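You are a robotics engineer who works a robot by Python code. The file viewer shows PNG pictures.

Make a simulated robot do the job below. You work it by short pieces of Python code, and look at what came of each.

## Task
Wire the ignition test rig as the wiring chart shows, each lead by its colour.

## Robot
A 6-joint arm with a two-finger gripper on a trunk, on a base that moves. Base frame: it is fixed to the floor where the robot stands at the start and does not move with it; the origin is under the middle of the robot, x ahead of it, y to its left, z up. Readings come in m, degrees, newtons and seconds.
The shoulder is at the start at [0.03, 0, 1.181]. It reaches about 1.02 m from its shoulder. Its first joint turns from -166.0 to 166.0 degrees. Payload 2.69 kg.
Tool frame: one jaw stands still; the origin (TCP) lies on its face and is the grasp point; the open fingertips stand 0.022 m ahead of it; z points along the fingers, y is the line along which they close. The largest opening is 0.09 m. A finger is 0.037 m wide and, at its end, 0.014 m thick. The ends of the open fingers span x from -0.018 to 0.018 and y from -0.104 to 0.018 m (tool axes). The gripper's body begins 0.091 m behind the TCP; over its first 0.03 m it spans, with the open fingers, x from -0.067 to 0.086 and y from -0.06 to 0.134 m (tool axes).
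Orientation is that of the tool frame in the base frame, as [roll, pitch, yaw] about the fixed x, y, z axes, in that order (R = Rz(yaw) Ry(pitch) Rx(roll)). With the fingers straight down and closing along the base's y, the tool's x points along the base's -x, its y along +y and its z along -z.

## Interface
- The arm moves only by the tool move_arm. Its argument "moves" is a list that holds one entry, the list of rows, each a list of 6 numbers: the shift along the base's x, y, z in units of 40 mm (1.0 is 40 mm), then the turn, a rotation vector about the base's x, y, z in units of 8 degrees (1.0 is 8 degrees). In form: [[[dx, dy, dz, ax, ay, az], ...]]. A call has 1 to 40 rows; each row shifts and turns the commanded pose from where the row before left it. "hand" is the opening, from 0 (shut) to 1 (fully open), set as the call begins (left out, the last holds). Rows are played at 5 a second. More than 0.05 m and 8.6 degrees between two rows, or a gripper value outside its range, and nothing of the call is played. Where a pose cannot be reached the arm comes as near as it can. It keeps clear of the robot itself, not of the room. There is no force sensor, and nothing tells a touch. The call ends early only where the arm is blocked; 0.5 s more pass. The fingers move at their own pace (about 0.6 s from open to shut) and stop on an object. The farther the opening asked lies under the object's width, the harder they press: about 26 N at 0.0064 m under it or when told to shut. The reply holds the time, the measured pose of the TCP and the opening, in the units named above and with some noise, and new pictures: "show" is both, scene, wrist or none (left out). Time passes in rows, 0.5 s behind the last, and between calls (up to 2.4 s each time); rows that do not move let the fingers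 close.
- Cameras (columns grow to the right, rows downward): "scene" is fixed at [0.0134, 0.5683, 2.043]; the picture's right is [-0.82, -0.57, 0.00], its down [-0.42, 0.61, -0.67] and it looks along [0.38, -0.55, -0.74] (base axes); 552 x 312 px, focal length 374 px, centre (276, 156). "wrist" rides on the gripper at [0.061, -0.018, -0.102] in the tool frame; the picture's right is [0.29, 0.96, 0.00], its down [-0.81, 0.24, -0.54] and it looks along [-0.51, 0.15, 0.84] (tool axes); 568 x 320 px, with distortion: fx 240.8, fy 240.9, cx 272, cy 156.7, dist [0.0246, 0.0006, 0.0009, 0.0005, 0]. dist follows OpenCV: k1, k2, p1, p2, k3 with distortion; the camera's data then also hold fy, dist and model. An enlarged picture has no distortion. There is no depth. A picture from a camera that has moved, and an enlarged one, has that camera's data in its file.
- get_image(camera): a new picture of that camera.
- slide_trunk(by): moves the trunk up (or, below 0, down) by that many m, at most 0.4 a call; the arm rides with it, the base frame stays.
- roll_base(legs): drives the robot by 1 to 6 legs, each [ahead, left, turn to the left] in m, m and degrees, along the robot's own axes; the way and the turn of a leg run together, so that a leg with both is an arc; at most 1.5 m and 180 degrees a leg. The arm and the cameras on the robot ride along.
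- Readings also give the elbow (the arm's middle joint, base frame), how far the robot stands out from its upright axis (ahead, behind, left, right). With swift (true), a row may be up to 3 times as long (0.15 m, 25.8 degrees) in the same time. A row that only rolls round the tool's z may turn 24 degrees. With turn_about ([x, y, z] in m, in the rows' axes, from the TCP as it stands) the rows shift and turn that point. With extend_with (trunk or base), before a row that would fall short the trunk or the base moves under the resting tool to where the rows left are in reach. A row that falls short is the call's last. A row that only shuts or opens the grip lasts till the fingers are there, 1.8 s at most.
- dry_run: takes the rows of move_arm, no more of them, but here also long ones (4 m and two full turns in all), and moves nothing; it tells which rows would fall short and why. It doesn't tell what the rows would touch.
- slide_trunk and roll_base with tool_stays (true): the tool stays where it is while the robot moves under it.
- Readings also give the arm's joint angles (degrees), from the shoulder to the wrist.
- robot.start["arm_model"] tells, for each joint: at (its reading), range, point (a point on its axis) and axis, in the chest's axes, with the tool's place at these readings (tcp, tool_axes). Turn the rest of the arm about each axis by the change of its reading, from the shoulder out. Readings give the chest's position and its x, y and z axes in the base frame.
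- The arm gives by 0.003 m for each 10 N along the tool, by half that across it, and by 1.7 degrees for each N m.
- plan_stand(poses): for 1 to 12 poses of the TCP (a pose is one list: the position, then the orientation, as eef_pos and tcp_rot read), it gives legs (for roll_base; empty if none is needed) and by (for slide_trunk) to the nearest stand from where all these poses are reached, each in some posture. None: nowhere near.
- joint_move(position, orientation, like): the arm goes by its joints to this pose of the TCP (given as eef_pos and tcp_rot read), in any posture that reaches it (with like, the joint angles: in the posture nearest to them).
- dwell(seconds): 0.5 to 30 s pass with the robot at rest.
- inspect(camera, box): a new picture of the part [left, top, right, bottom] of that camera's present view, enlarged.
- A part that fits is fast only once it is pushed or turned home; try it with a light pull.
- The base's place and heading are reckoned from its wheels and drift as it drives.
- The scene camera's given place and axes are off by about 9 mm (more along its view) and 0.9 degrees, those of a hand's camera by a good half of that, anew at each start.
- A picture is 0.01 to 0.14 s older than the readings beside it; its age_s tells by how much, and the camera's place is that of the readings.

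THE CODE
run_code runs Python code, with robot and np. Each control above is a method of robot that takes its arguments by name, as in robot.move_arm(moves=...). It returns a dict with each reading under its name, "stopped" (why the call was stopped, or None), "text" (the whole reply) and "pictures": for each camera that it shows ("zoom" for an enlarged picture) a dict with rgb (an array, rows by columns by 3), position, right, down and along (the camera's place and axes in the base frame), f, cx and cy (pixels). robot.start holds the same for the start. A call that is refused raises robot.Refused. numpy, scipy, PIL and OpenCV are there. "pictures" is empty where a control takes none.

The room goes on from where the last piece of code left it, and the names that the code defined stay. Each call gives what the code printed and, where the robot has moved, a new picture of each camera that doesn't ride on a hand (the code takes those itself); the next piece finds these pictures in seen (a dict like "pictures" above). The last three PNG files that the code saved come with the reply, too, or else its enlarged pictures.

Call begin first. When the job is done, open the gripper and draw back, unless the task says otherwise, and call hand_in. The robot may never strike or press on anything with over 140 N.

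Request:
begin()

```text
The code runs in /workdir/runs/start0.
t: 0.0
eef_pos: [0.2531, -0.3716, 1.1515]
tcp_rot: [179.9, 0.0, 180.0]
grip_width: 0.09
joint angles: [59.1, 9.1, 0.0, 116.3, 0.0, 54.6, -59.1]
elbow: [0.0818, -0.0885, 1.5773]
trunk travel left (down, up): [-0.25, 0.29]
robot x, y, heading: [-0.0004, -0.0003, -0.1]
stands out: [0.333, 0.27, 0.27, 0.479]
chest position: [0.002, -0.001, 1.1815]
chest axes: [[1.0, 0.0, -0.0013], [0.0, 1.0, 0.0016], [0.0013, -0.0016, 1.0]]
at 0 s; pictures: scene
```

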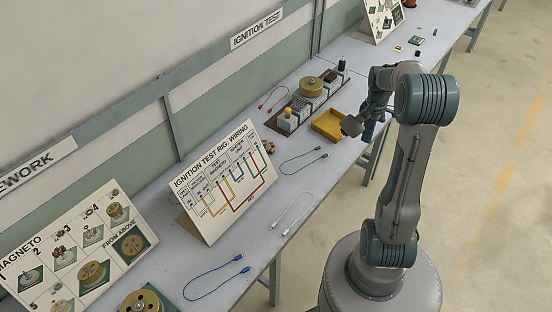

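```python
print(robot.start.keys())
print({k:v for k,v in robot.start.items() if k!='pictures'})
from PIL import Image
def save(p,n): Image.fromarray(p['rgb']).save(n)
r=robot.inspect(camera='scene',box=[160,110,290,250]); print(r['text']); save(r['pictures']['zoom'],'a.png')
r=robot.inspect(camera='scene',box=[245,50,375,160]); save(r['pictures']['zoom'],'b.png')
r=robot.get_image(camera='wrist'); save(r['pictures']['wrist'],'c.png'); print({k:v for k,v in r['pictures']['wrist'].items() if k!='rgb'})
```

```text
dict_keys(['stopped', 'text', 't', 'eef_pos', 'tcp_rot', 'grip_width', 'joint angles', 'elbow', 'trunk travel left (down, up)', 'robot x, y, heading', 'stands out', 'chest position', 'chest axes', 'pictures', 'arm_model'])
{'stopped': None, 'text': 't: 0.0\neef_pos: [0.2531, -0.3716, 1.1515]\ntcp_rot: [179.9, 0.0, 180.0]\ngrip_width: 0.09\njoint angles: [59.1, 9.1, 0.0, 116.3, 0.0, 54.6, -59.1]\nelbow: [0.0818, -0.0885, 1.5773]\ntrunk travel left (down, up): [-0.25, 0.29]\nrobot x, y, heading: [-0.0004, -0.0003, -0.1]\nstands out: [0.333, 0.27, 0.27, 0.479]\nchest position: [0.002, -0.001, 1.1815]\nchest axes: [[1.0, 0.0, -0.0013], [0.0, 1.0, 0.0016], [0.0013, -0.0016, 1.0]]', 't': 0.0, 'eef_pos': [0.2531, -0.3716, 1.1515], 'tcp_rot': [179.9, 0.0, 180.0], 'grip_width': 0.09, 'joint angles': [59.1, 9.1, 0.0, 116.3, 0.0, 54.6, -59.1], 'elbow': [0.0818, -0.0885, 1.5773], 'trunk travel left (down, up)': [-0.25, 0.29], 'robot x, y, heading': [-0.0004, -0.0003, -0.1], 'stands out': [0.333, 0.27, 0.27, 0.479], 'chest position': [0.002, -0.001, 1.1815], 'chest axes': [[1.0, 0.0, -0.0013], [0.0, 1.0, 0.0016], [0.0013, -0.0016, 1.0]], 'arm_model': {'at': [59.09, 9.08, 0.0, 116.26, -0.01, 54.63, -59.08], 'range': [[-164.0, 164.0], [-84.0, 118.0], [0.0, 0.0], [2.0, 147.0],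 [-164.0, 164.0], [-115.0, 115.0], [-172.0, 172.0]], 'point': [[0.0287, 0.0016, -0.1724], [0.0284, 0.0019, 0.0007], [0.0381, -0.0144, 0.1209], [0.0808, -0.0859, 0.3952], [0.1428, -0.1895, 0.3584], [0.2497, -0.3679, 0.2115], [0.2498, -0.368, 0.1415]], 'axis': [[0.0013, -0.0016, -1.0], [0.858, 0.5137, 0.0003], [0.0, 0.0, 0.0], [0.858, 0.5137, 0.0003], [0.4198, -0.7008, -0.5768], [0.8579, 0.5137, 0.0002], [0.0015, -0.0021, -1.0]], 'slides': [False, False, False, False, False, False, False], 'tcp': [0.2501, -0.3684, -0.0265], 'tool_axes': [[-1.0, 0.0, -0.0015], [0.0, 1.0, -0.0021], [0.0015, -0.0021, -1.0]]}}
2.23 times; it has an f, cx and cy of its own
{'position': array([ 0.1923, -0.3911,  1.2536]), 'right': array([-0.2873,  0.9578,  0.0019]), 'down': array([0.8089, 0.2415, 0.5361]), 'along': array([ 0.5131,  0.1555, -0.8442]), 'f': 240.8, 'cx': 272.0, 'cy': 156.7, 'fy': 240.9, 'dist': array([0.0246, 0.0006, 0.0009, 0.0005, 0.    ]), 'model': 'radial', 'age_s': 0.036}
at 0 s; pictures: a.png, b.png, c.png
```

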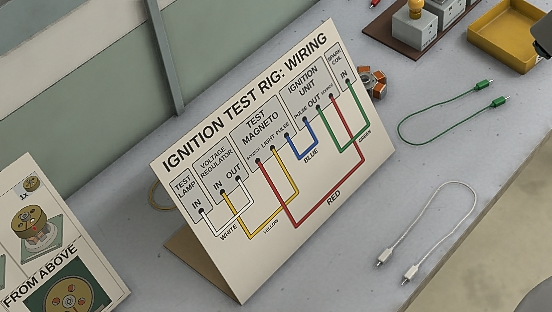

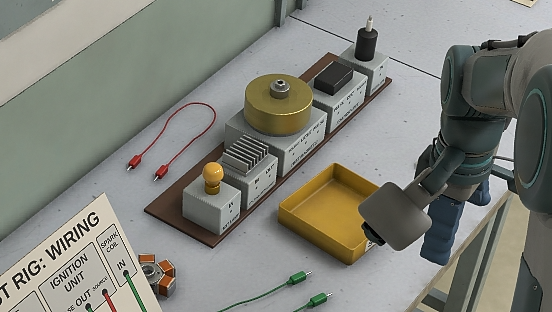

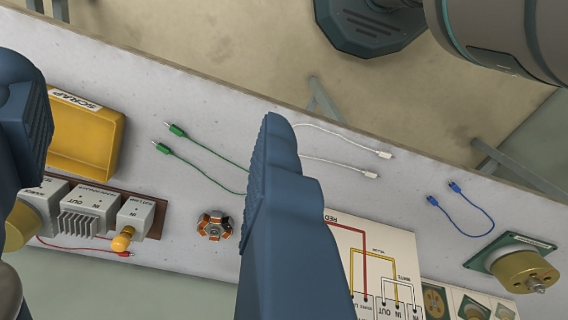

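```python
def up(p,n,s=2):
    im=Image.fromarray(p['rgb']); im.resize((im.width*s,im.height*s),Image.LANCZOS).save(n)
r=robot.inspect(camera='scene',box=[165,140,280,240]); up(r['pictures']['zoom'],'a.png')
r=robot.inspect(camera='scene',box=[205,120,285,190]); up(r['pictures']['zoom'],'b.png')
r=robot.inspect(camera='wrist',box=[0,140,260,290]); up(r['pictures']['zoom'],'c.png')
print({k:v for k,v in robot.start['pictures']['scene'].items() if k!='rgb'})
```

```text
{'position': array([0.0134, 0.5683, 2.043 ]), 'right': array([-0.8236, -0.5671,  0.    ]), 'down': array([-0.4213,  0.6118, -0.6695]), 'along': array([ 0.3797, -0.5514, -0.7428]), 'f': 373.5, 'cx': 276.0, 'cy': 156.0, 'age_s': 0.08}
at 0 s; pictures: a.png, b.png, c.png
```

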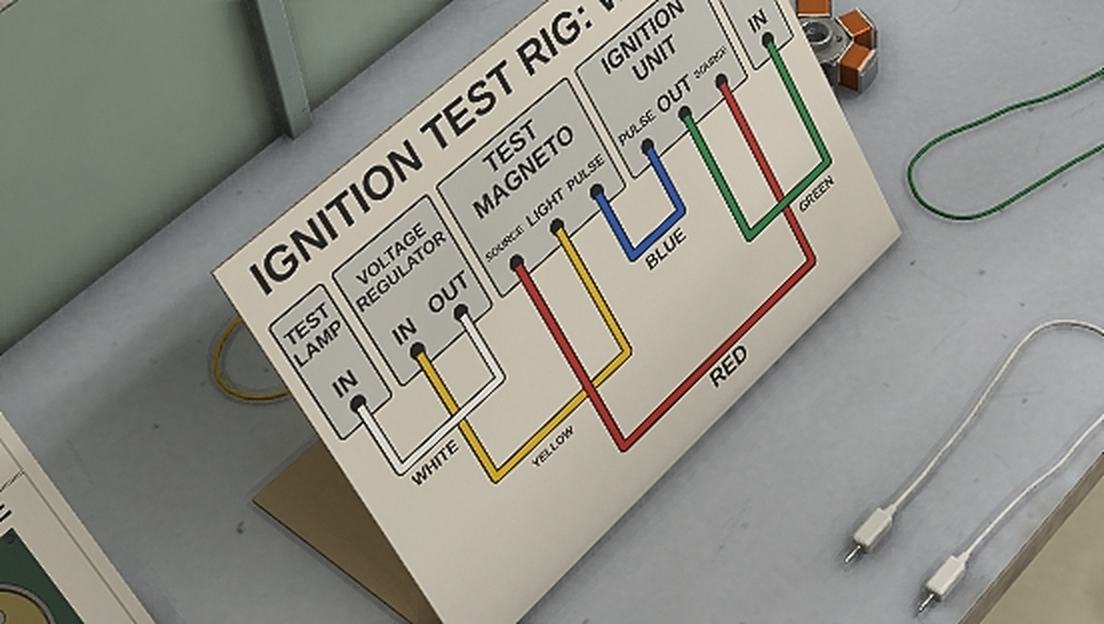

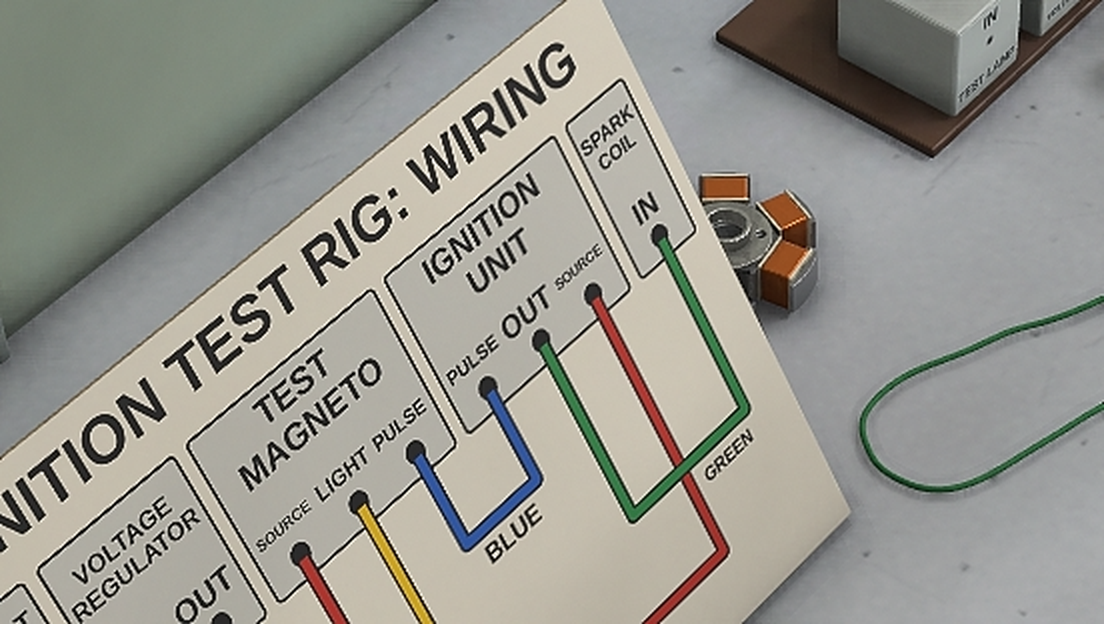

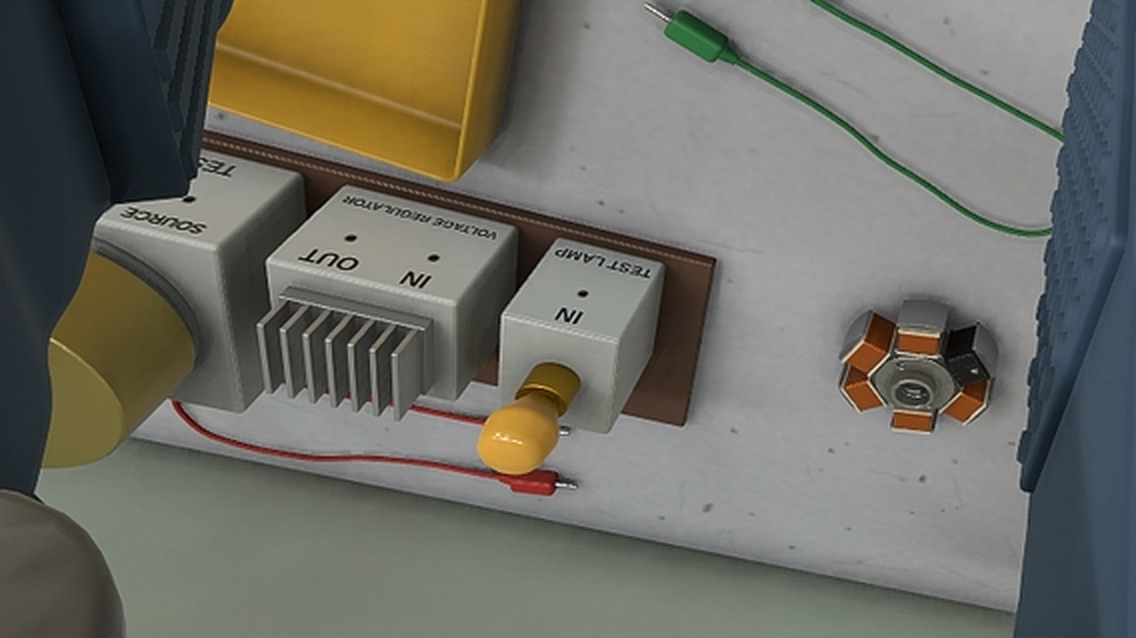

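```python
import cv2, time
from scipy.spatial.transform import Rotation as Rot
np.set_printoptions(precision=4,suppress=True)
def ray(p,u,v):
    fx=p['f']; fy=p.get('fy',fx)
    if 'dist' in p and p['dist'] is not None and np.any(p['dist']):
        K=np.array([[fx,0,p['cx']],[0,fy,p['cy']],[0,0,1]])
        a,b=cv2.undistortPoints(np.array([[[u,v]]],float),K,np.array(p['dist'],float))[0,0]
    else: a,b=(u-p['cx'])/fx,(v-p['cy'])/fy
    d=a*np.array(p['right'])+b*np.array(p['down'])+np.array(p['along'])
    return np.array(p['position']),d/np.linalg.norm(d)
def onz(p,u,v,z):
    o,d=ray(p,u,v); return o+d*(z-o[2])/d[2]
def proj(p,X):
    d=np.array(X)-np.array(p['position']); z=d@p['along']; a=d@p['right']/z; b=d@p['down']/z
    if 'dist' in p and p['dist'] is not None and np.any(p['dist']):
        k1,k2,p1,p2,k3=p['dist']; r2=a*a+b*b; s=1+k1*r2+k2*r2*r2
        a,b=a*s+2*p1*a*b+p2*(r2+2*a*a), b*s+p1*(r2+2*b*b)+2*p2*a*b
    return np.array([p['cx']+p['f']*a,p['cy']+p.get('fy',p['f'])*b])
def tri(rays):
    A=np.zeros((3,3));b=np.zeros(3)
    for o,d in rays:
        M=np.eye(3)-np.outer(d,d);A+=M;b+=M@o
    X=np.linalg.solve(A,b)
    return X,[np.linalg.norm(np.cross(X-o,d)) for o,d in rays]
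S0=robot.start['pictures']['scene']; W0=robot.get_image(camera='wrist')['pictures']['wrist']
# pairs scene / wrist
for n,s,w in [('green tip1',(322.5,146),(164,122)),('green tip2',(329,154.5),(152,141)),('white1',(270.5,230),(379,176)),('white2',(281.5,236),(393,157)),('blue1',(245,255),(427,196)),('blue2',(252,267),(449,181))]:
    print(n,tri([ray(S0,*s),ray(W0,*w)]))
up(S0,'a.png',3); up(W0,'b.png',3)
```

```text
green tip1 (array([ 0.5157, -0.5754,  0.7269]), [np.float64(0.021026289705410345), np.float64(0.021026289705410556)])
green tip2 (array([ 0.4967, -0.5577,  0.763 ]), [np.float64(0.029656968416932886), np.float64(0.029656968416932918)])
white1 (array([ 0.4575, -0.0392,  0.7823]), [np.float64(3.6948915760413885e-06), np.float64(3.6948915761725977e-06)])
white2 (array([ 0.4025, -0.0387,  0.7859]), [np.float64(0.004164364722884867), np.float64(0.004164364722884775)])
blue1 (array([0.4732, 0.1017, 0.7892]), [np.float64(0.001451834323674346), np.float64(0.001451834323674493)])
blue2 (array([0.4214, 0.1246, 0.7876]), [np.float64(0.0017313337685290581), np.float64(0.001731333768528931)])
at 0 s; pictures: a.png, b.png
```

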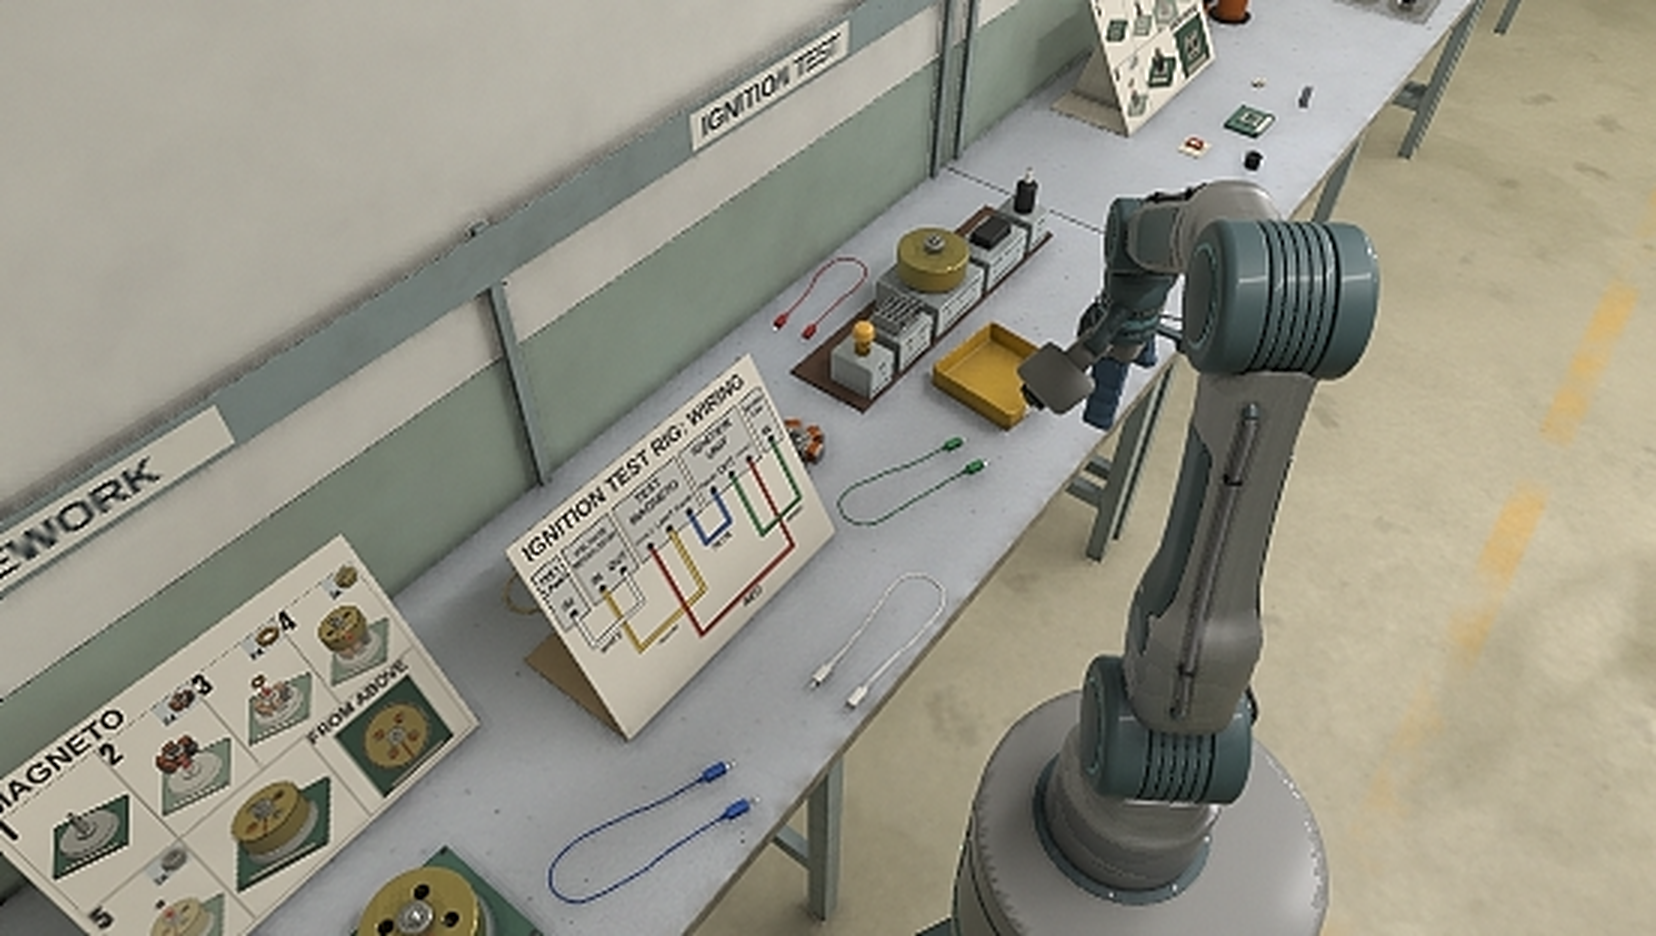

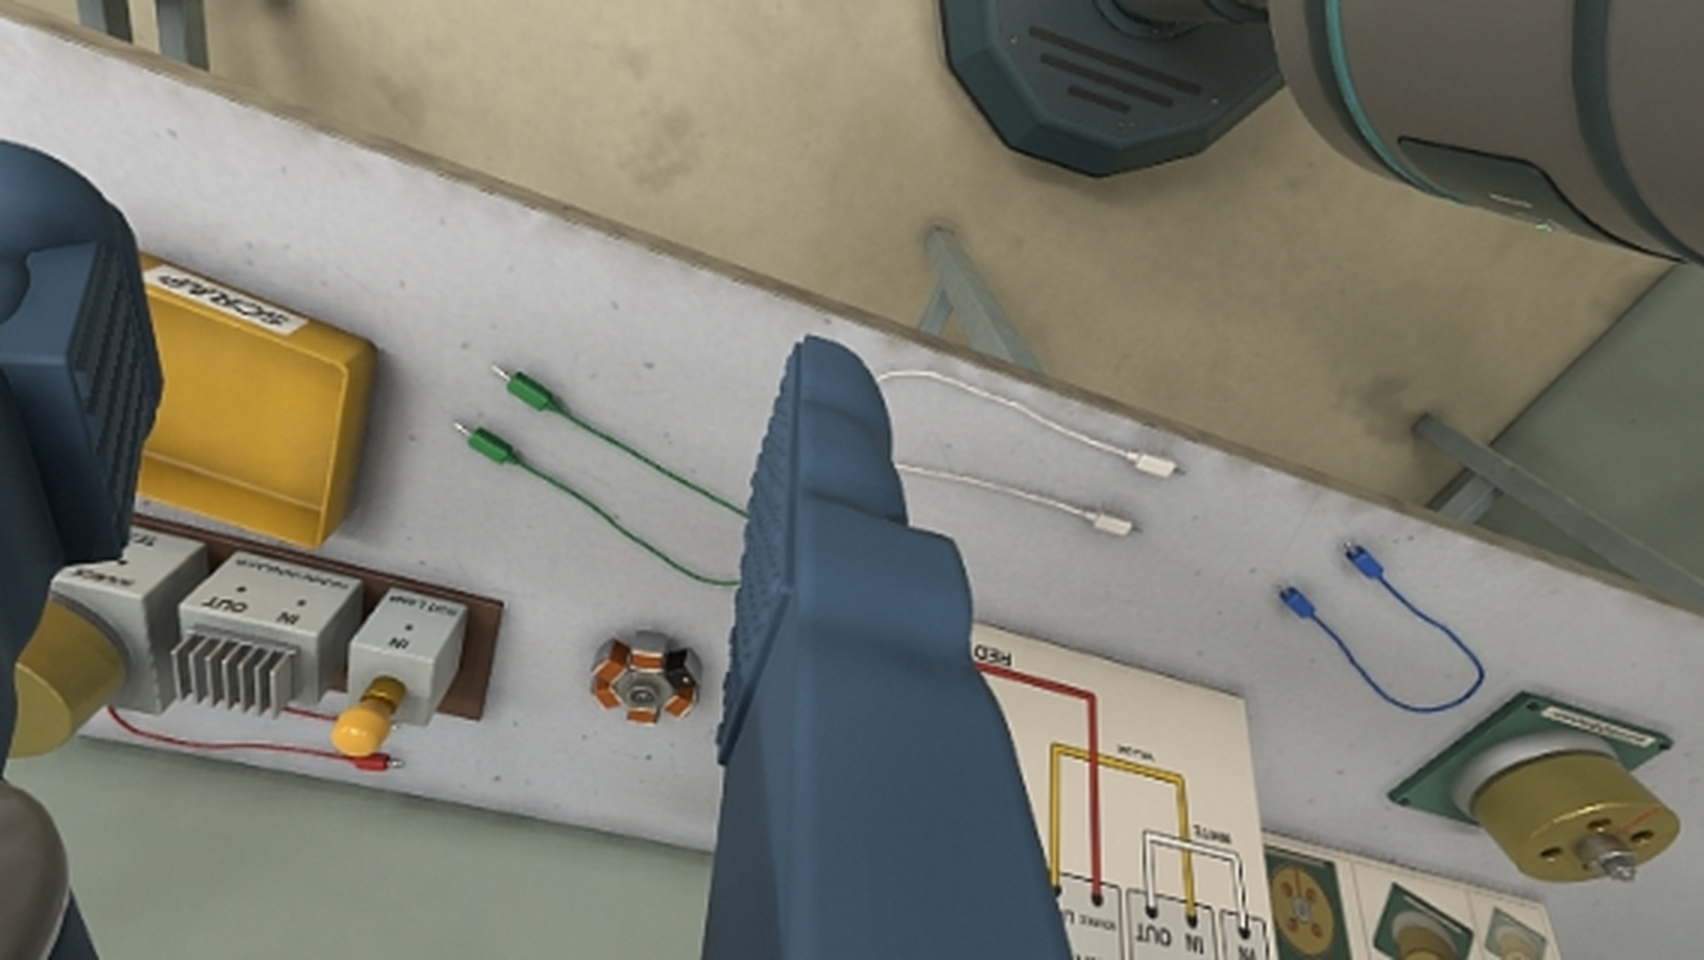

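```python
zb=0.785
for n,s in dict(board_fl=(865,410),board_bl=(792,372),board_fr=(1052,237),tray1=(1008,428),tray2=(934,385),red1=(780,322),red2=(810,332),redloop=(855,258),chart_fl=(627,740),chart_fr=(835,537),chart_bl=(527,660),yel=(503,595),green1=(952,443),green2=(975,467),greenloop=(842,510),white1=(823,673),white2=(857,696),whiteloop=(925,575),blue1=(715,772),blue2=(737,809),blueloop=(555,885),edge1=(700,920),edge2=(1170,345),back1=(540,485),back2=(935,178),stator=(800,445)).items():
    print(n,onz(S0,s[0]/3,s[1]/3,zb))
print(tri([ray(S0,863/3,332/3),ray(W0,360/3,727/3)]),'bulb')
print(tri([ray(S0,952/3,443/3),ray(W0,490/3,445/3)]),tri([ray(S0,975/3,467/3),ray(W0,530/3,390/3)]))
print(tri([ray(S0,865/3,410/3),ray(W0,503/3,603/3)]))
print(tri([ray(S0,780/3,322/3),ray(W0,372/3,762/3)]))
```

```text
board_fl [ 0.6784 -0.5008  0.785 ]
board_bl [ 0.8251 -0.5065  0.785 ]
board_fr [ 0.6414 -1.0768  0.785 ]
tray1 [ 0.4726 -0.5942  0.785 ]
tray2 [ 0.6177 -0.612   0.785 ]
red1 [ 0.9151 -0.5962  0.785 ]
red2 [ 0.8578 -0.6041  0.785 ]
redloop [ 0.9076 -0.8169  0.785 ]
chart_fl [0.6042 0.1498 0.785 ]
chart_fr [ 0.5728 -0.2617  0.785 ]
chart_bl [0.7891 0.1367 0.785 ]
yel [0.8906 0.0803 0.785 ]
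green1 [ 0.5284 -0.5168  0.785 ]
green2 [ 0.4745 -0.4933  0.785 ]
greenloop [ 0.5927 -0.3091  0.785 ]
white1 [ 0.4587 -0.0669  0.785 ]
white2 [ 0.4036 -0.0637  0.785 ]
whiteloop [ 0.4316 -0.277   0.785 ]
blue1 [0.4876 0.1216 0.785 ]
blue2 [0.4365 0.1441 0.785 ]
blueloop [0.5506 0.333  0.785 ]
edge1 [0.3908 0.2704 0.785 ]
edge2 [ 0.3415 -0.9196  0.785 ]
back1 [ 0.9908 -0.0939  0.785 ]
back2 [ 0.9192 -1.119   0.785 ]
stator [ 0.719  -0.3804  0.785 ]
(array([ 0.7386, -0.5851,  0.8738]), [np.float64(0.012311970231606968), np.float64(0.01231197023160671)]) bulb
(array([ 0.5489, -0.5553,  0.7451]), [np.float64(0.004434366843096509), np.float64(0.004434366843096533)]) (array([ 0.4923, -0.5304,  0.7435]), [np.float64(0.0026702708624759776), np.float64(0.00267027086247579)])
(array([ 0.6952, -0.5252,  0.7658]), [np.float64(0.007524404376770081), np.float64(0.00752440437676985)])
(array([ 0.9351, -0.6258,  0.7745]), [np.float64(0.015344439472107185), np.float64(0.015344439472107079)])
at 0 s; pictures: none, as the robot has not moved
```

```python
def Rof(rpy): return Rot.from_euler('xyz',rpy,degrees=True).as_matrix()
def rpyof(R): return Rot.from_matrix(R).as_euler('xyz',degrees=True)
r=robot.get_image(camera='wrist'); print(r.keys(), r['text'])
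for i in range(4):
    r=robot.dwell(seconds=0.5); print(r['t'],r['eef_pos'],r['tcp_rot'],r['grip_width'],r['joint angles'])
for i in range(3):
    r=robot.get_image(camera='wrist'); p=r['pictures']['wrist']; print(p['position'],p['along'],p['right'])
r=robot.inspect(camera='scene',box=[320,50,450,160]); up(r['pictures']['zoom'],'a.png')
r=robot.inspect(camera='scene',box=[230,170,470,312]); up(r['pictures']['zoom'],'b.png')
```

```text
dict_keys(['stopped', 'text', 'taken', 'pictures']) taken
0.5 [0.2543, -0.3718, 1.1509] [179.9, 0.0, 180.0] 0.09 [59.0, 9.1, 0.0, 116.3, 0.0, 54.7, -59.0]
1.0 [0.2543, -0.3719, 1.151] [179.9, 0.0, 180.0] 0.09 [59.0, 9.1, 0.0, 116.3, 0.0, 54.7, -59.0]
1.5 [0.2543, -0.3719, 1.151] [179.9, 0.0, 180.0] 0.09 [59.0, 9.1, 0.0, 116.3, 0.0, 54.7, -59.0]
2.0 [0.2543, -0.3719, 1.151] [179.9, 0.0, 180.0] 0.09 [59.0, 9.1, 0.0, 116.3, 0.0, 54.7, -59.0]
[ 0.1925 -0.3907  1.2534] [ 0.5122  0.1564 -0.8446] [-0.2873  0.9578  0.0032]
[ 0.1925 -0.3907  1.2534] [ 0.5122  0.1564 -0.8446] [-0.2873  0.9578  0.0032]
[ 0.1925 -0.3907  1.2534] [ 0.5122  0.1564 -0.8446] [-0.2873  0.9578  0.0032]
at 2 s; pictures: scene, a.png, b.png
```

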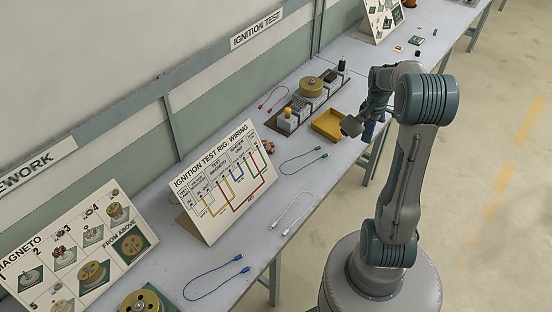

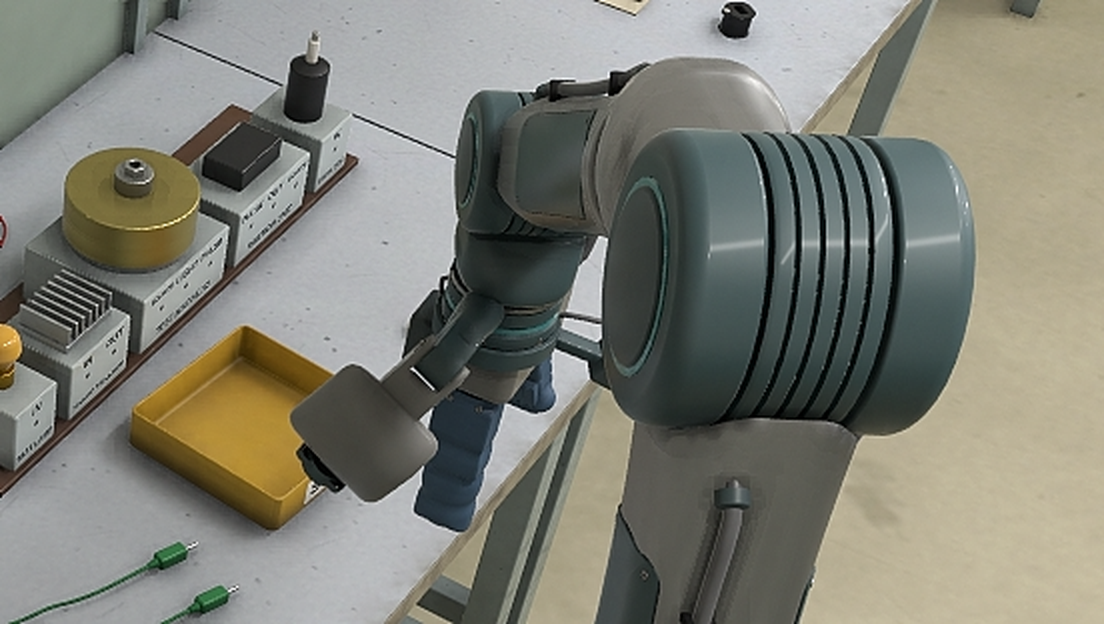

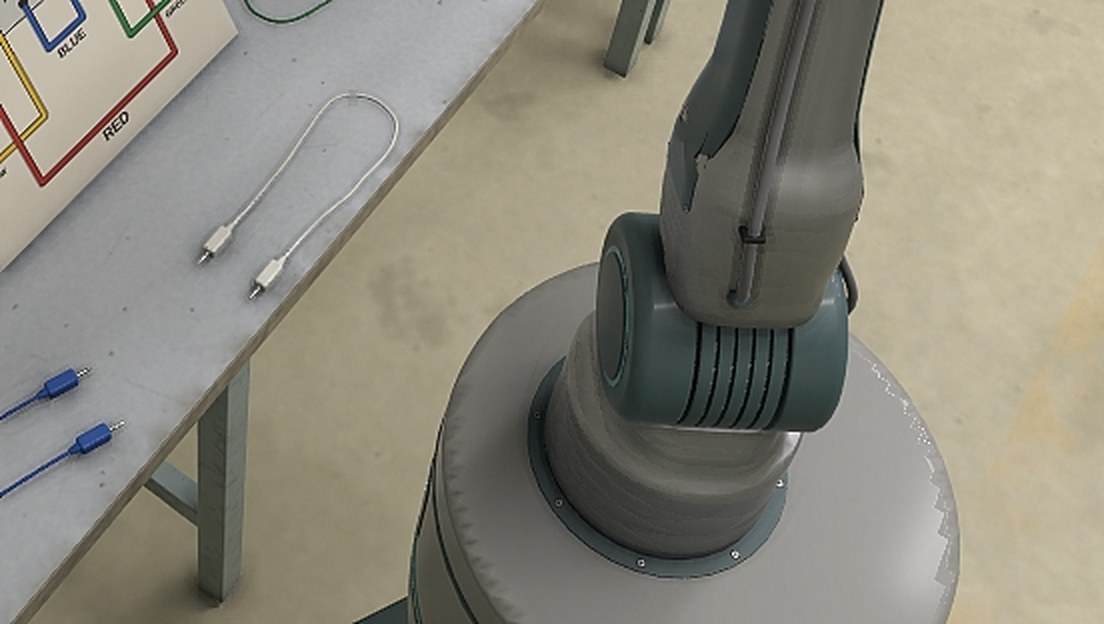

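```python
ST={}
def upd(r):
    ST['p']=np.array(r['eef_pos']);ST['R']=Rof(r['tcp_rot']);ST['r']=r
    return r
upd(r if 'eef_pos' in r else robot.dwell(seconds=0.5))
def rows_to(p0,R0,p1,R1,step=0.03,ang=6.):
    dp=np.array(p1)-p0; rv=Rot.from_matrix(R1@R0.T).as_rotvec(degrees=True)
    n=int(max(1,np.ceil(np.linalg.norm(dp)/step-1e-9),np.ceil(np.linalg.norm(rv)/ang-1e-9)))
    return [list(map(float,np.r_[dp/n/0.04,rv/n/8]))]*n
def brief(r):
    print('t',r['t'],'p',r['eef_pos'],'rpy',r['tcp_rot'],'w',r['grip_width'],'q',r['joint angles'],'stop',r['stopped'])
def play(rows,hand=None,quiet=False):
    for i in range(0,len(rows),40):
        kw=dict(moves=[rows[i:i+40]])
        if hand is not None: kw['hand']=float(hand)
        r=upd(robot.move_arm(**kw))
        if r['stopped']: print('STOPPED',r['text']); break
    if not quiet: brief(r)
    return r
def go(p=None,R=None,hand=None,step=0.03,ang=6.,quiet=False):
    p=ST['p'] if p is None else np.array(p,float); R=ST['R'] if R is None else R
    return play(rows_to(ST['p'],ST['R'],p,R,step,ang),hand,quiet)
def dry(p,R):
    r=robot.dry_run(moves=[rows_to(ST['p'],ST['R'],p,R,0.1,15)]); print(r['text']); return r
def Rz(a): return Rot.from_euler('z',a,degrees=True).as_matrix()
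def Ry(a): return Rot.from_euler('y',a,degrees=True).as_matrix()
def Rx(a): return Rot.from_euler('x',a,degrees=True).as_matrix()
RD=np.diag([-1.,1,-1])
def ori(yaw=0,tilt=0): # tilt>0: fingers lean towards heading yaw
    return Rz(yaw)@Ry(-tilt)@RD
P={}
def wp(name=None):
    p=robot.get_image(camera='wrist')['pictures']['wrist']; p['tp']=ST['p'].copy();p['tR']=ST['R'].copy()
    if name:P[name]=p
    return p
def zoom(box,name=None,cam='wrist'):
    p=robot.inspect(camera=cam,box=[int(b) for b in box])['pictures']['zoom']; p['tp']=ST['p'].copy();p['tR']=ST['R'].copy()
    if name:P[name]=p
    return p
print(ori(0,20)[:,2])
dry([0.45,-0.60,1.10],ori(0,0))
go([0.45,-0.60,1.10],ori(0,0),hand=0.15)
up(wp('s1'),'a.png',2)
```

```text
[ 0.342   0.     -0.9397]
every row is in reach
t 6.0 p [0.4474, -0.5978, 1.1033] rpy [180.0, 0.0, 180.0] w 0.0133 q [55.1, 53.6, 0.0, 49.4, -0.1, 76.8, -55.1] stop None
at 6 s; pictures: scene, a.png
```

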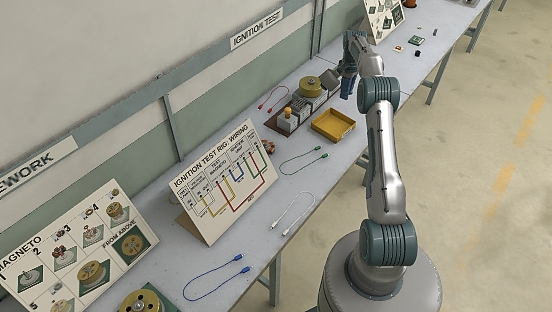

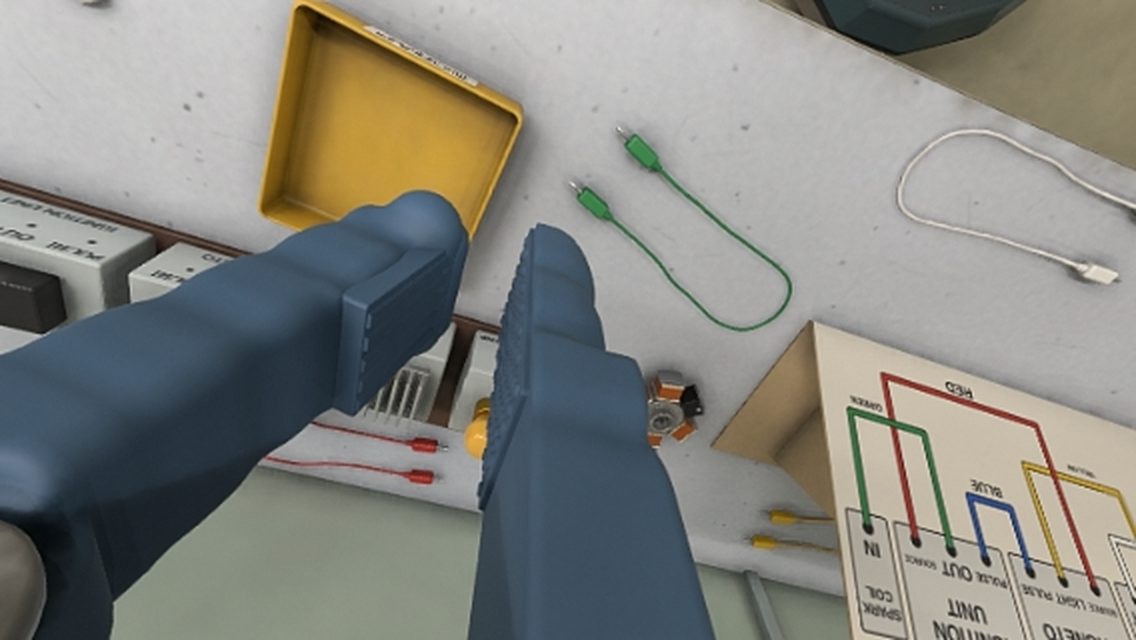

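```python
brief(upd(robot.dwell(seconds=1)))
go([0.45,-0.25,1.22],ori(0,0))
go([0.42,0.05,1.25],ori(-35,0))
brief(upd(robot.dwell(seconds=1)))
S=robot.get_image(camera='scene')['pictures']['scene']
c=proj(S,ST['p']+[0,0,0.06]);print(c)
up(zoom([c[0]-70,c[1]-60,c[0]+70,c[1]+50],cam='scene'),'a.png')
up(wp('s2'),'b.png',2)
```

```text
t 7.0 p [0.4475, -0.5978, 1.1032] rpy [180.0, 0.0, 180.0] w 0.0133 q [55.1, 53.6, 0.0, 49.4, -0.1, 76.8, -55.1] stop None
t 10.1 p [0.4505, -0.2486, 1.2174] rpy [-179.7, -0.1, 180.0] w 0.0133 q [30.5, 12.4, 0.0, 100.9, -0.3, 66.5, -30.4] stop None
t 13.4 p [0.4192, 0.0466, 1.2538] rpy [179.9, 0.3, 145.1] w 0.0133 q [-6.9, -2.2, 0.0, 112.7, -0.1, 69.0, 41.8] stop None
t 14.4 p [0.4191, 0.0467, 1.2538] rpy [180.0, 0.2, 145.2] w 0.0133 q [-6.9, -2.2, 0.0, 112.7, -0.2, 69.0, 41.8] stop None
[261.4387 155.3023]
at 14 s; pictures: scene, a.png, b.png
```

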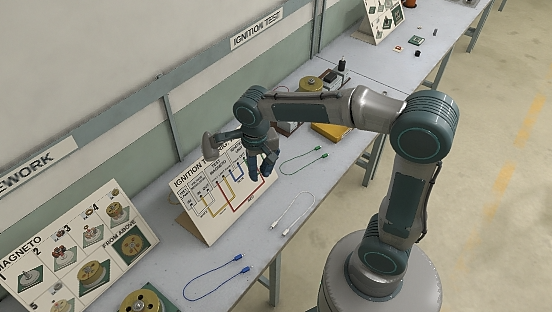

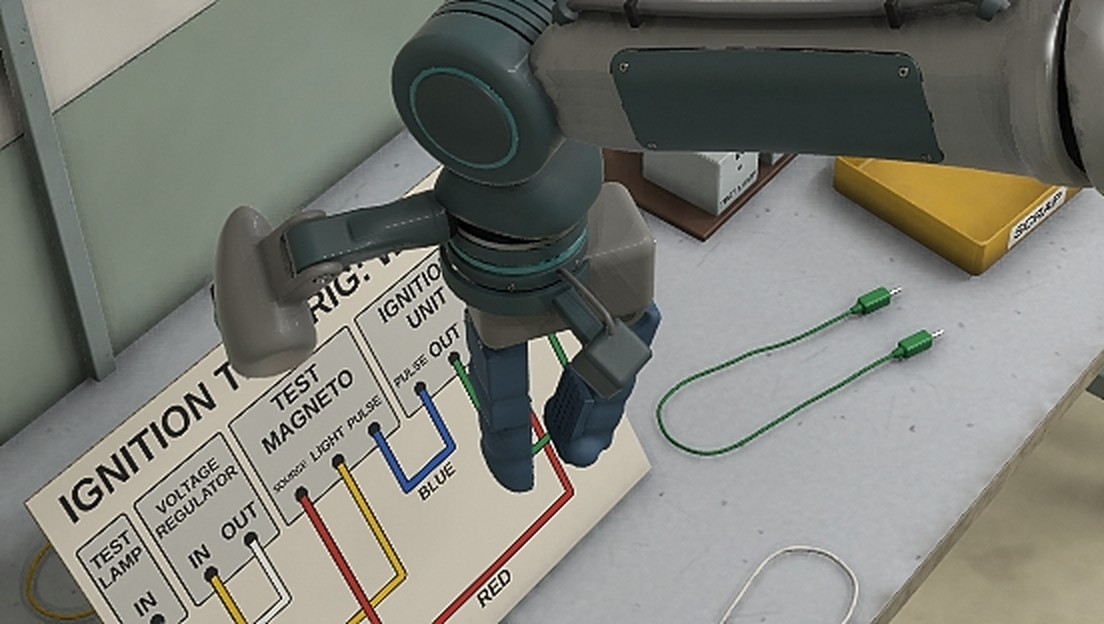

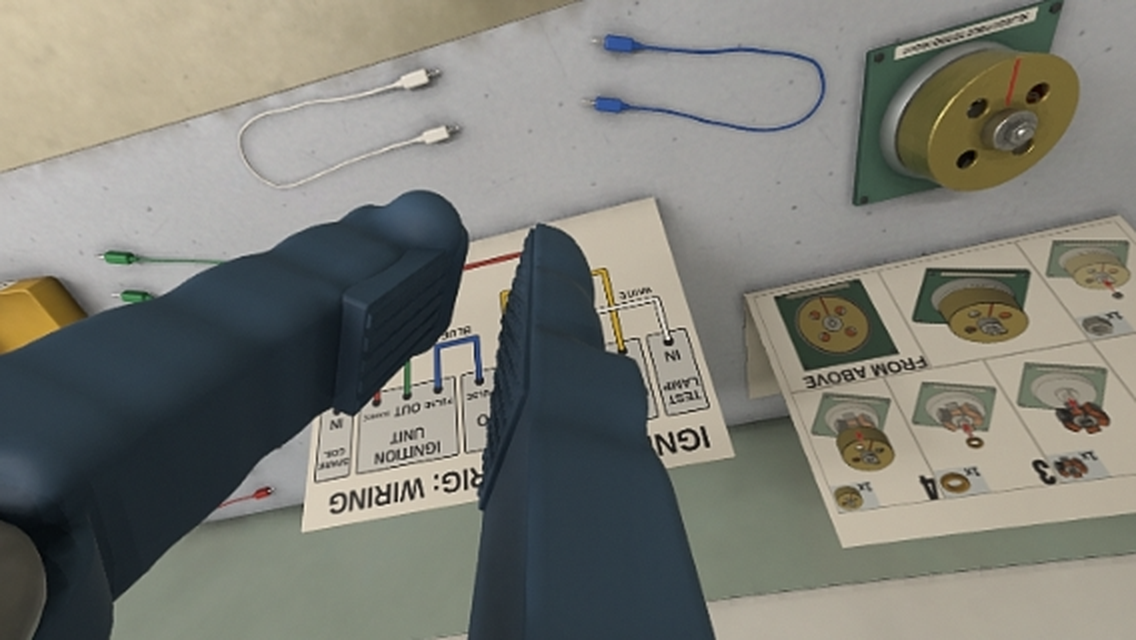

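```python
T=np.array([0.45,0.33,1.50]); v=np.array(S0['position'])-T; v/=np.linalg.norm(v)
for sgn in (1,-1):
    x=sgn*v; z=np.array([0.6,0.7,-0.1]); z-=x*(z@x); z/=np.linalg.norm(z); R=np.c_[x,np.cross(z,x),z]
    print(sgn,z,rpyof(R)); dry(T,R)
```

```text
1 [0.5301 0.8462 0.0549] [ 85.3402 -47.5096 151.3739]
every row is in reach
-1 [0.5301 0.8462 0.0549] [-85.3402  47.5096 -28.6261]
every row is in reach
at 14 s; pictures: scene
```

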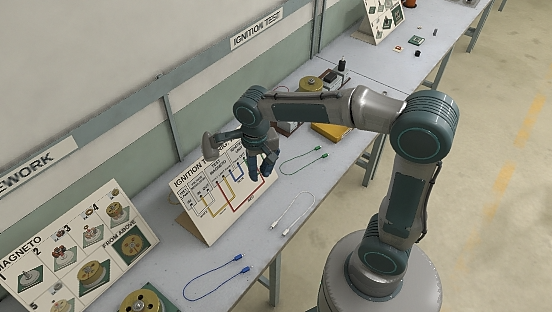

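```python
x=-v; z=np.array([0.6,0.7,-0.1]); z-=x*(z@x); z/=np.linalg.norm(z); R=np.c_[x,np.cross(z,x),z]
go([0.45,0.1,1.38]); go(T,R)
S=robot.get_image(camera='scene')['pictures']['scene']
c=proj(S,ST['p']-0.03*z);print(c)
ims=[]
for h in (0.0,0.11,0.25,0.5):
    play([[0]*6]*4,hand=h)
    p=zoom([c[0]-55,c[1]-35,c[0]+55,c[1]+35],cam='scene',name='g%g'%h)
    im=p['rgb'].copy()
    ims.append(im)
m=np.vstack([np.hstack(ims[:2]),np.hstack(ims[2:])]); Image.fromarray(m).resize((m.shape[1]*3//2,m.shape[0]*3//2),Image.LANCZOS).save('a.png')
print(m.shape)
```

```text
t 16.0 p [0.4531, 0.1028, 1.3772] rpy [-179.9, 0.2, 145.2] w 0.0133 q [-13.8, 2.4, 0.0, 88.6, -0.2, 88.6, 48.7] stop None
t 20.2 p [0.4484, 0.266, 1.4672] rpy [-133.0, 67.4, -98.4] w 0.0133 q [-32.7, -21.1, 0.0, 123.7, -11.4, 2.6, -5.5] stop None
[198.5842 160.6433]
t 22.1 p [0.4473, 0.2664, 1.4685] rpy [-133.0, 67.3, -98.5] w 0.0 q [-32.9, -21.1, 0.0, 123.6, -12.4, 2.8, -4.5] stop None
t 23.2 p [0.4474, 0.2671, 1.4676] rpy [-133.1, 67.1, -98.6] w 0.0099 q [-32.9, -21.1, 0.0, 123.7, -12.6, 2.8, -4.3] stop None
t 24.4 p [0.448, 0.2658, 1.4686] rpy [-133.2, 67.2, -98.7] w 0.0225 q [-32.8, -21.2, 0.0, 123.6, -11.8, 3.0, -5.1] stop None
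t 25.6 p [0.4484, 0.2657, 1.4685] rpy [-133.3, 67.2, -98.8] w 0.0447 q [-32.8, -21.1, 0.0, 123.5, -11.6, 3.0, -5.3] stop None
(624, 1104, 3)
at 26 s; pictures: scene, a.png
```

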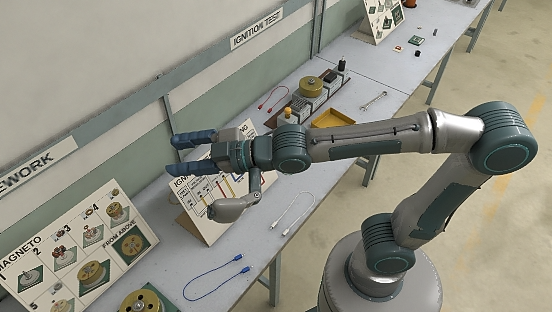

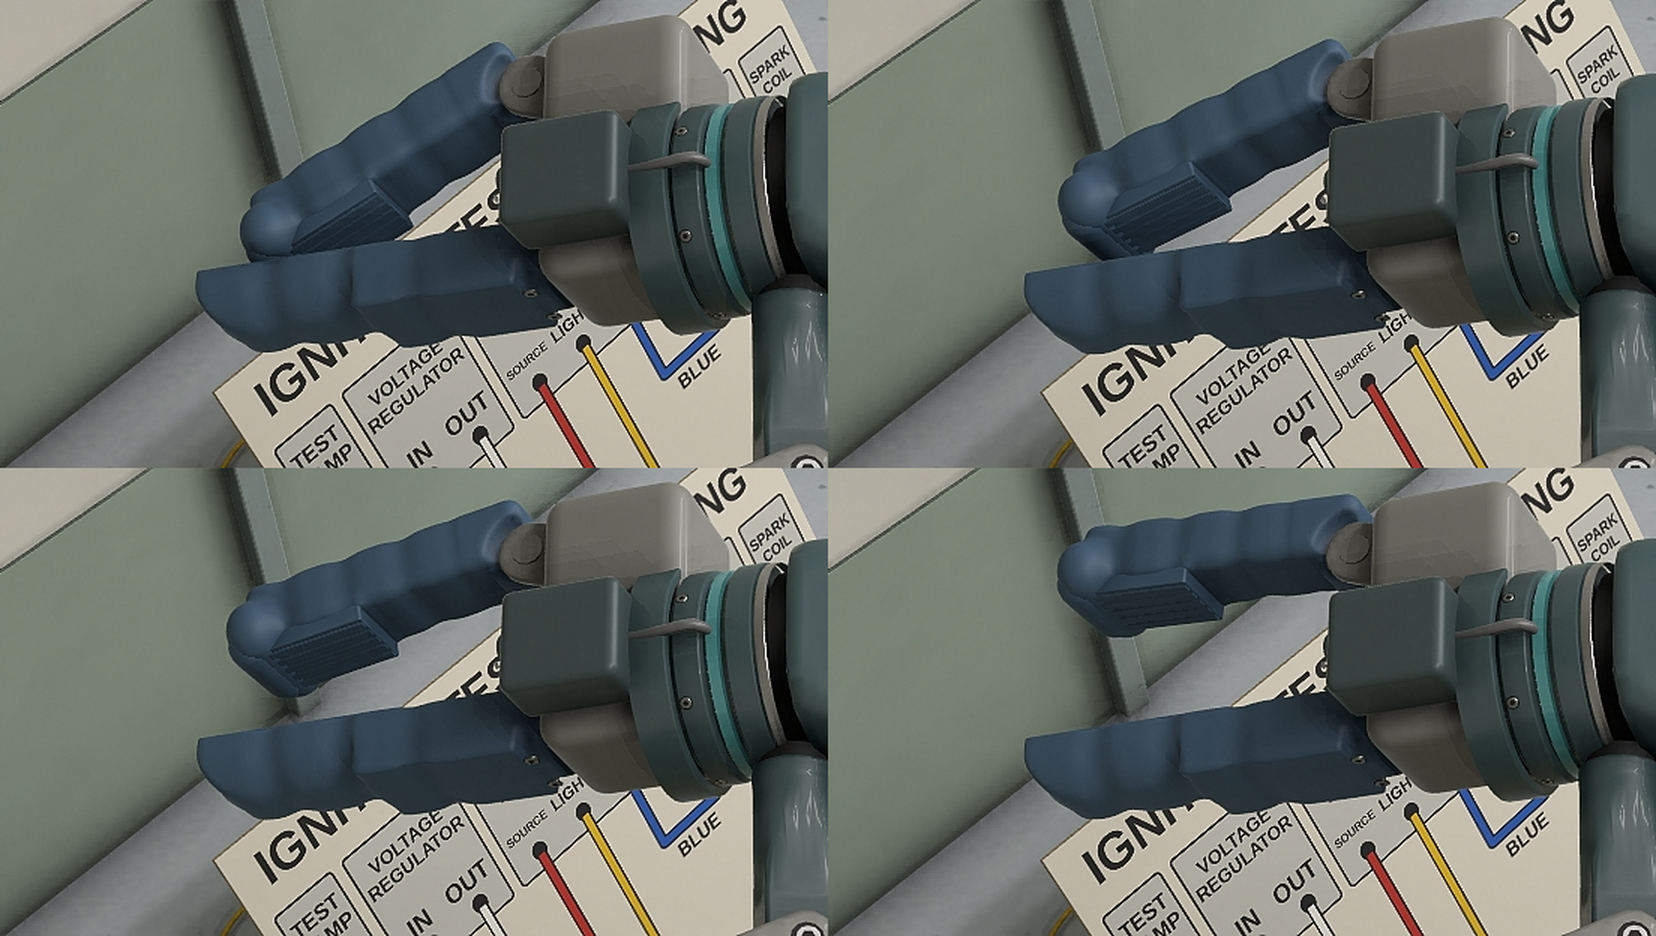

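```python
def go(p=None,R=None,hand=None,step=0.03,ang=6.,quiet=False):
    p=ST['p'] if p is None else np.array(p,float); R=ST['R'] if R is None else R
    r=play(rows_to(ST['p'],ST['R'],p,R,step,ang),hand,quiet)
    e=np.linalg.norm(ST['p']-p); ea=np.degrees(Rot.from_matrix(R@ST['R'].T).magnitude())
    if e>0.008 or ea>2: print('OFF TARGET',e,ea,r['text'])
    return r
print(ST['r']['text'])
T=np.array([0.45,0.25,1.42]); v=np.array(S0['position'])-T; v/=np.linalg.norm(v)
x=-v; z=np.array([0.2,0.8,-0.3]); z-=x*(z@x); z/=np.linalg.norm(z); R=np.c_[x,np.cross(z,x),z]
print(z, ST['R']); dry(T,R)
```

```text
t: 25.6
eef_pos: [0.4484, 0.2657, 1.4685]
tcp_rot: [-133.3, 67.2, -98.8]
grip_width: 0.0447
joint angles: [-32.8, -21.1, 0.0, 123.5, -11.6, 3.0, -5.3]
elbow: [-0.0633, -0.0599, 1.5715]
joints allow a turn about the tool's z of: [200.0, -190.0]
trunk travel left (down, up): [-0.25, 0.29]
robot x, y, heading: [-0.0004, -0.0003, -0.1]
stands out: [0.498, 0.27, 0.348, 0.27]
chest position: [0.0007, -0.0003, 1.1812]
chest axes: [[1.0, 0.0, -0.0009], [0.0, 1.0, -0.0003], [0.0009, 0.0003, 1.0]]
[ 0.2137  0.9225 -0.3216] [[-0.0593 -0.5751  0.8159]
 [-0.383   0.7679  0.5134]
 [-0.9219 -0.282  -0.2658]]
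would fall short: row 1, 2, 3 (row 1: the arm can't take that pose from this posture; short by 0.012 m and 13.0 degrees; another posture of the arm reaches the last pose; with extend_with the robot looks for a place from which the rows are in reach)
at 26 s; pictures: scene
```

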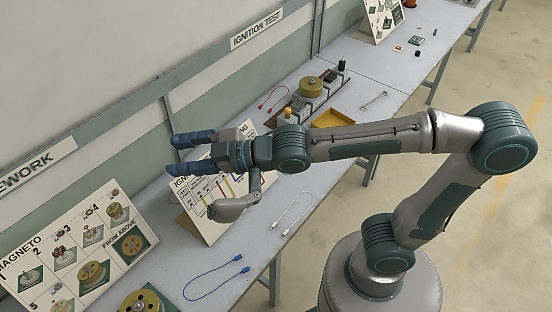

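```python
r=upd(robot.joint_move(position=list(T),orientation=list(rpyof(R)))); brief(r)
S=robot.get_image(camera='scene')['pictures']['scene']
c=proj(S,ST['p']-0.02*z);print(c)
ims=[]
for h in (0.0,0.11,0.25,0.5):
    play([[0]*6]*4,hand=h)
    p=zoom([c[0]-46,c[1]-26,c[0]+46,c[1]+26],cam='scene',name='g%g'%h)
    ims.append(p['rgb'].copy())
m=np.vstack([np.hstack(ims[:2]),np.hstack(ims[2:])]); Image.fromarray(m).resize((m.shape[1]*3//2,m.shape[0]*3//2),Image.LANCZOS).save('a.png')
print(p['f'],np.linalg.norm(ST['p']-S['position']), proj(p,ST['p']),proj(p,ST['p']+0.022*ST['R'][:,2]))
```

```text
t 28.2 p [0.4506, 0.2507, 1.4191] rpy [-119.5, 49.0, -36.1] w 0.0447 q [-4.6, -5.2, 0.0, 115.3, -102.7, -67.6, 38.2] stop None
[199.305  167.7403]
t 29.6 p [0.4504, 0.2499, 1.4202] rpy [-119.7, 49.1, -36.2] w 0.0001 q [-4.7, -5.1, 0.0, 115.1, -102.8, -67.6, 38.5] stop None
t 30.8 p [0.4506, 0.25, 1.4204] rpy [-119.6, 49.1, -36.3] w 0.0099 q [-4.7, -5.2, 0.0, 115.2, -102.8, -67.6, 38.5] stop None
t 31.9 p [0.4509, 0.2495, 1.4199] rpy [-119.6, 49.3, -36.5] w 0.022 q [-4.7, -5.1, 0.0, 115.1, -102.9, -67.6, 38.6] stop None
t 33.1 p [0.4507, 0.2495, 1.4206] rpy [-119.7, 49.3, -36.5] w 0.0449 q [-4.7, -5.2, 0.0, 115.0, -103.0, -67.7, 38.7] stop None
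2241.1 0.8247705680975771 [238.1126 194.2881] [192.4354 237.3293]
at 33 s; pictures: scene, a.png
```

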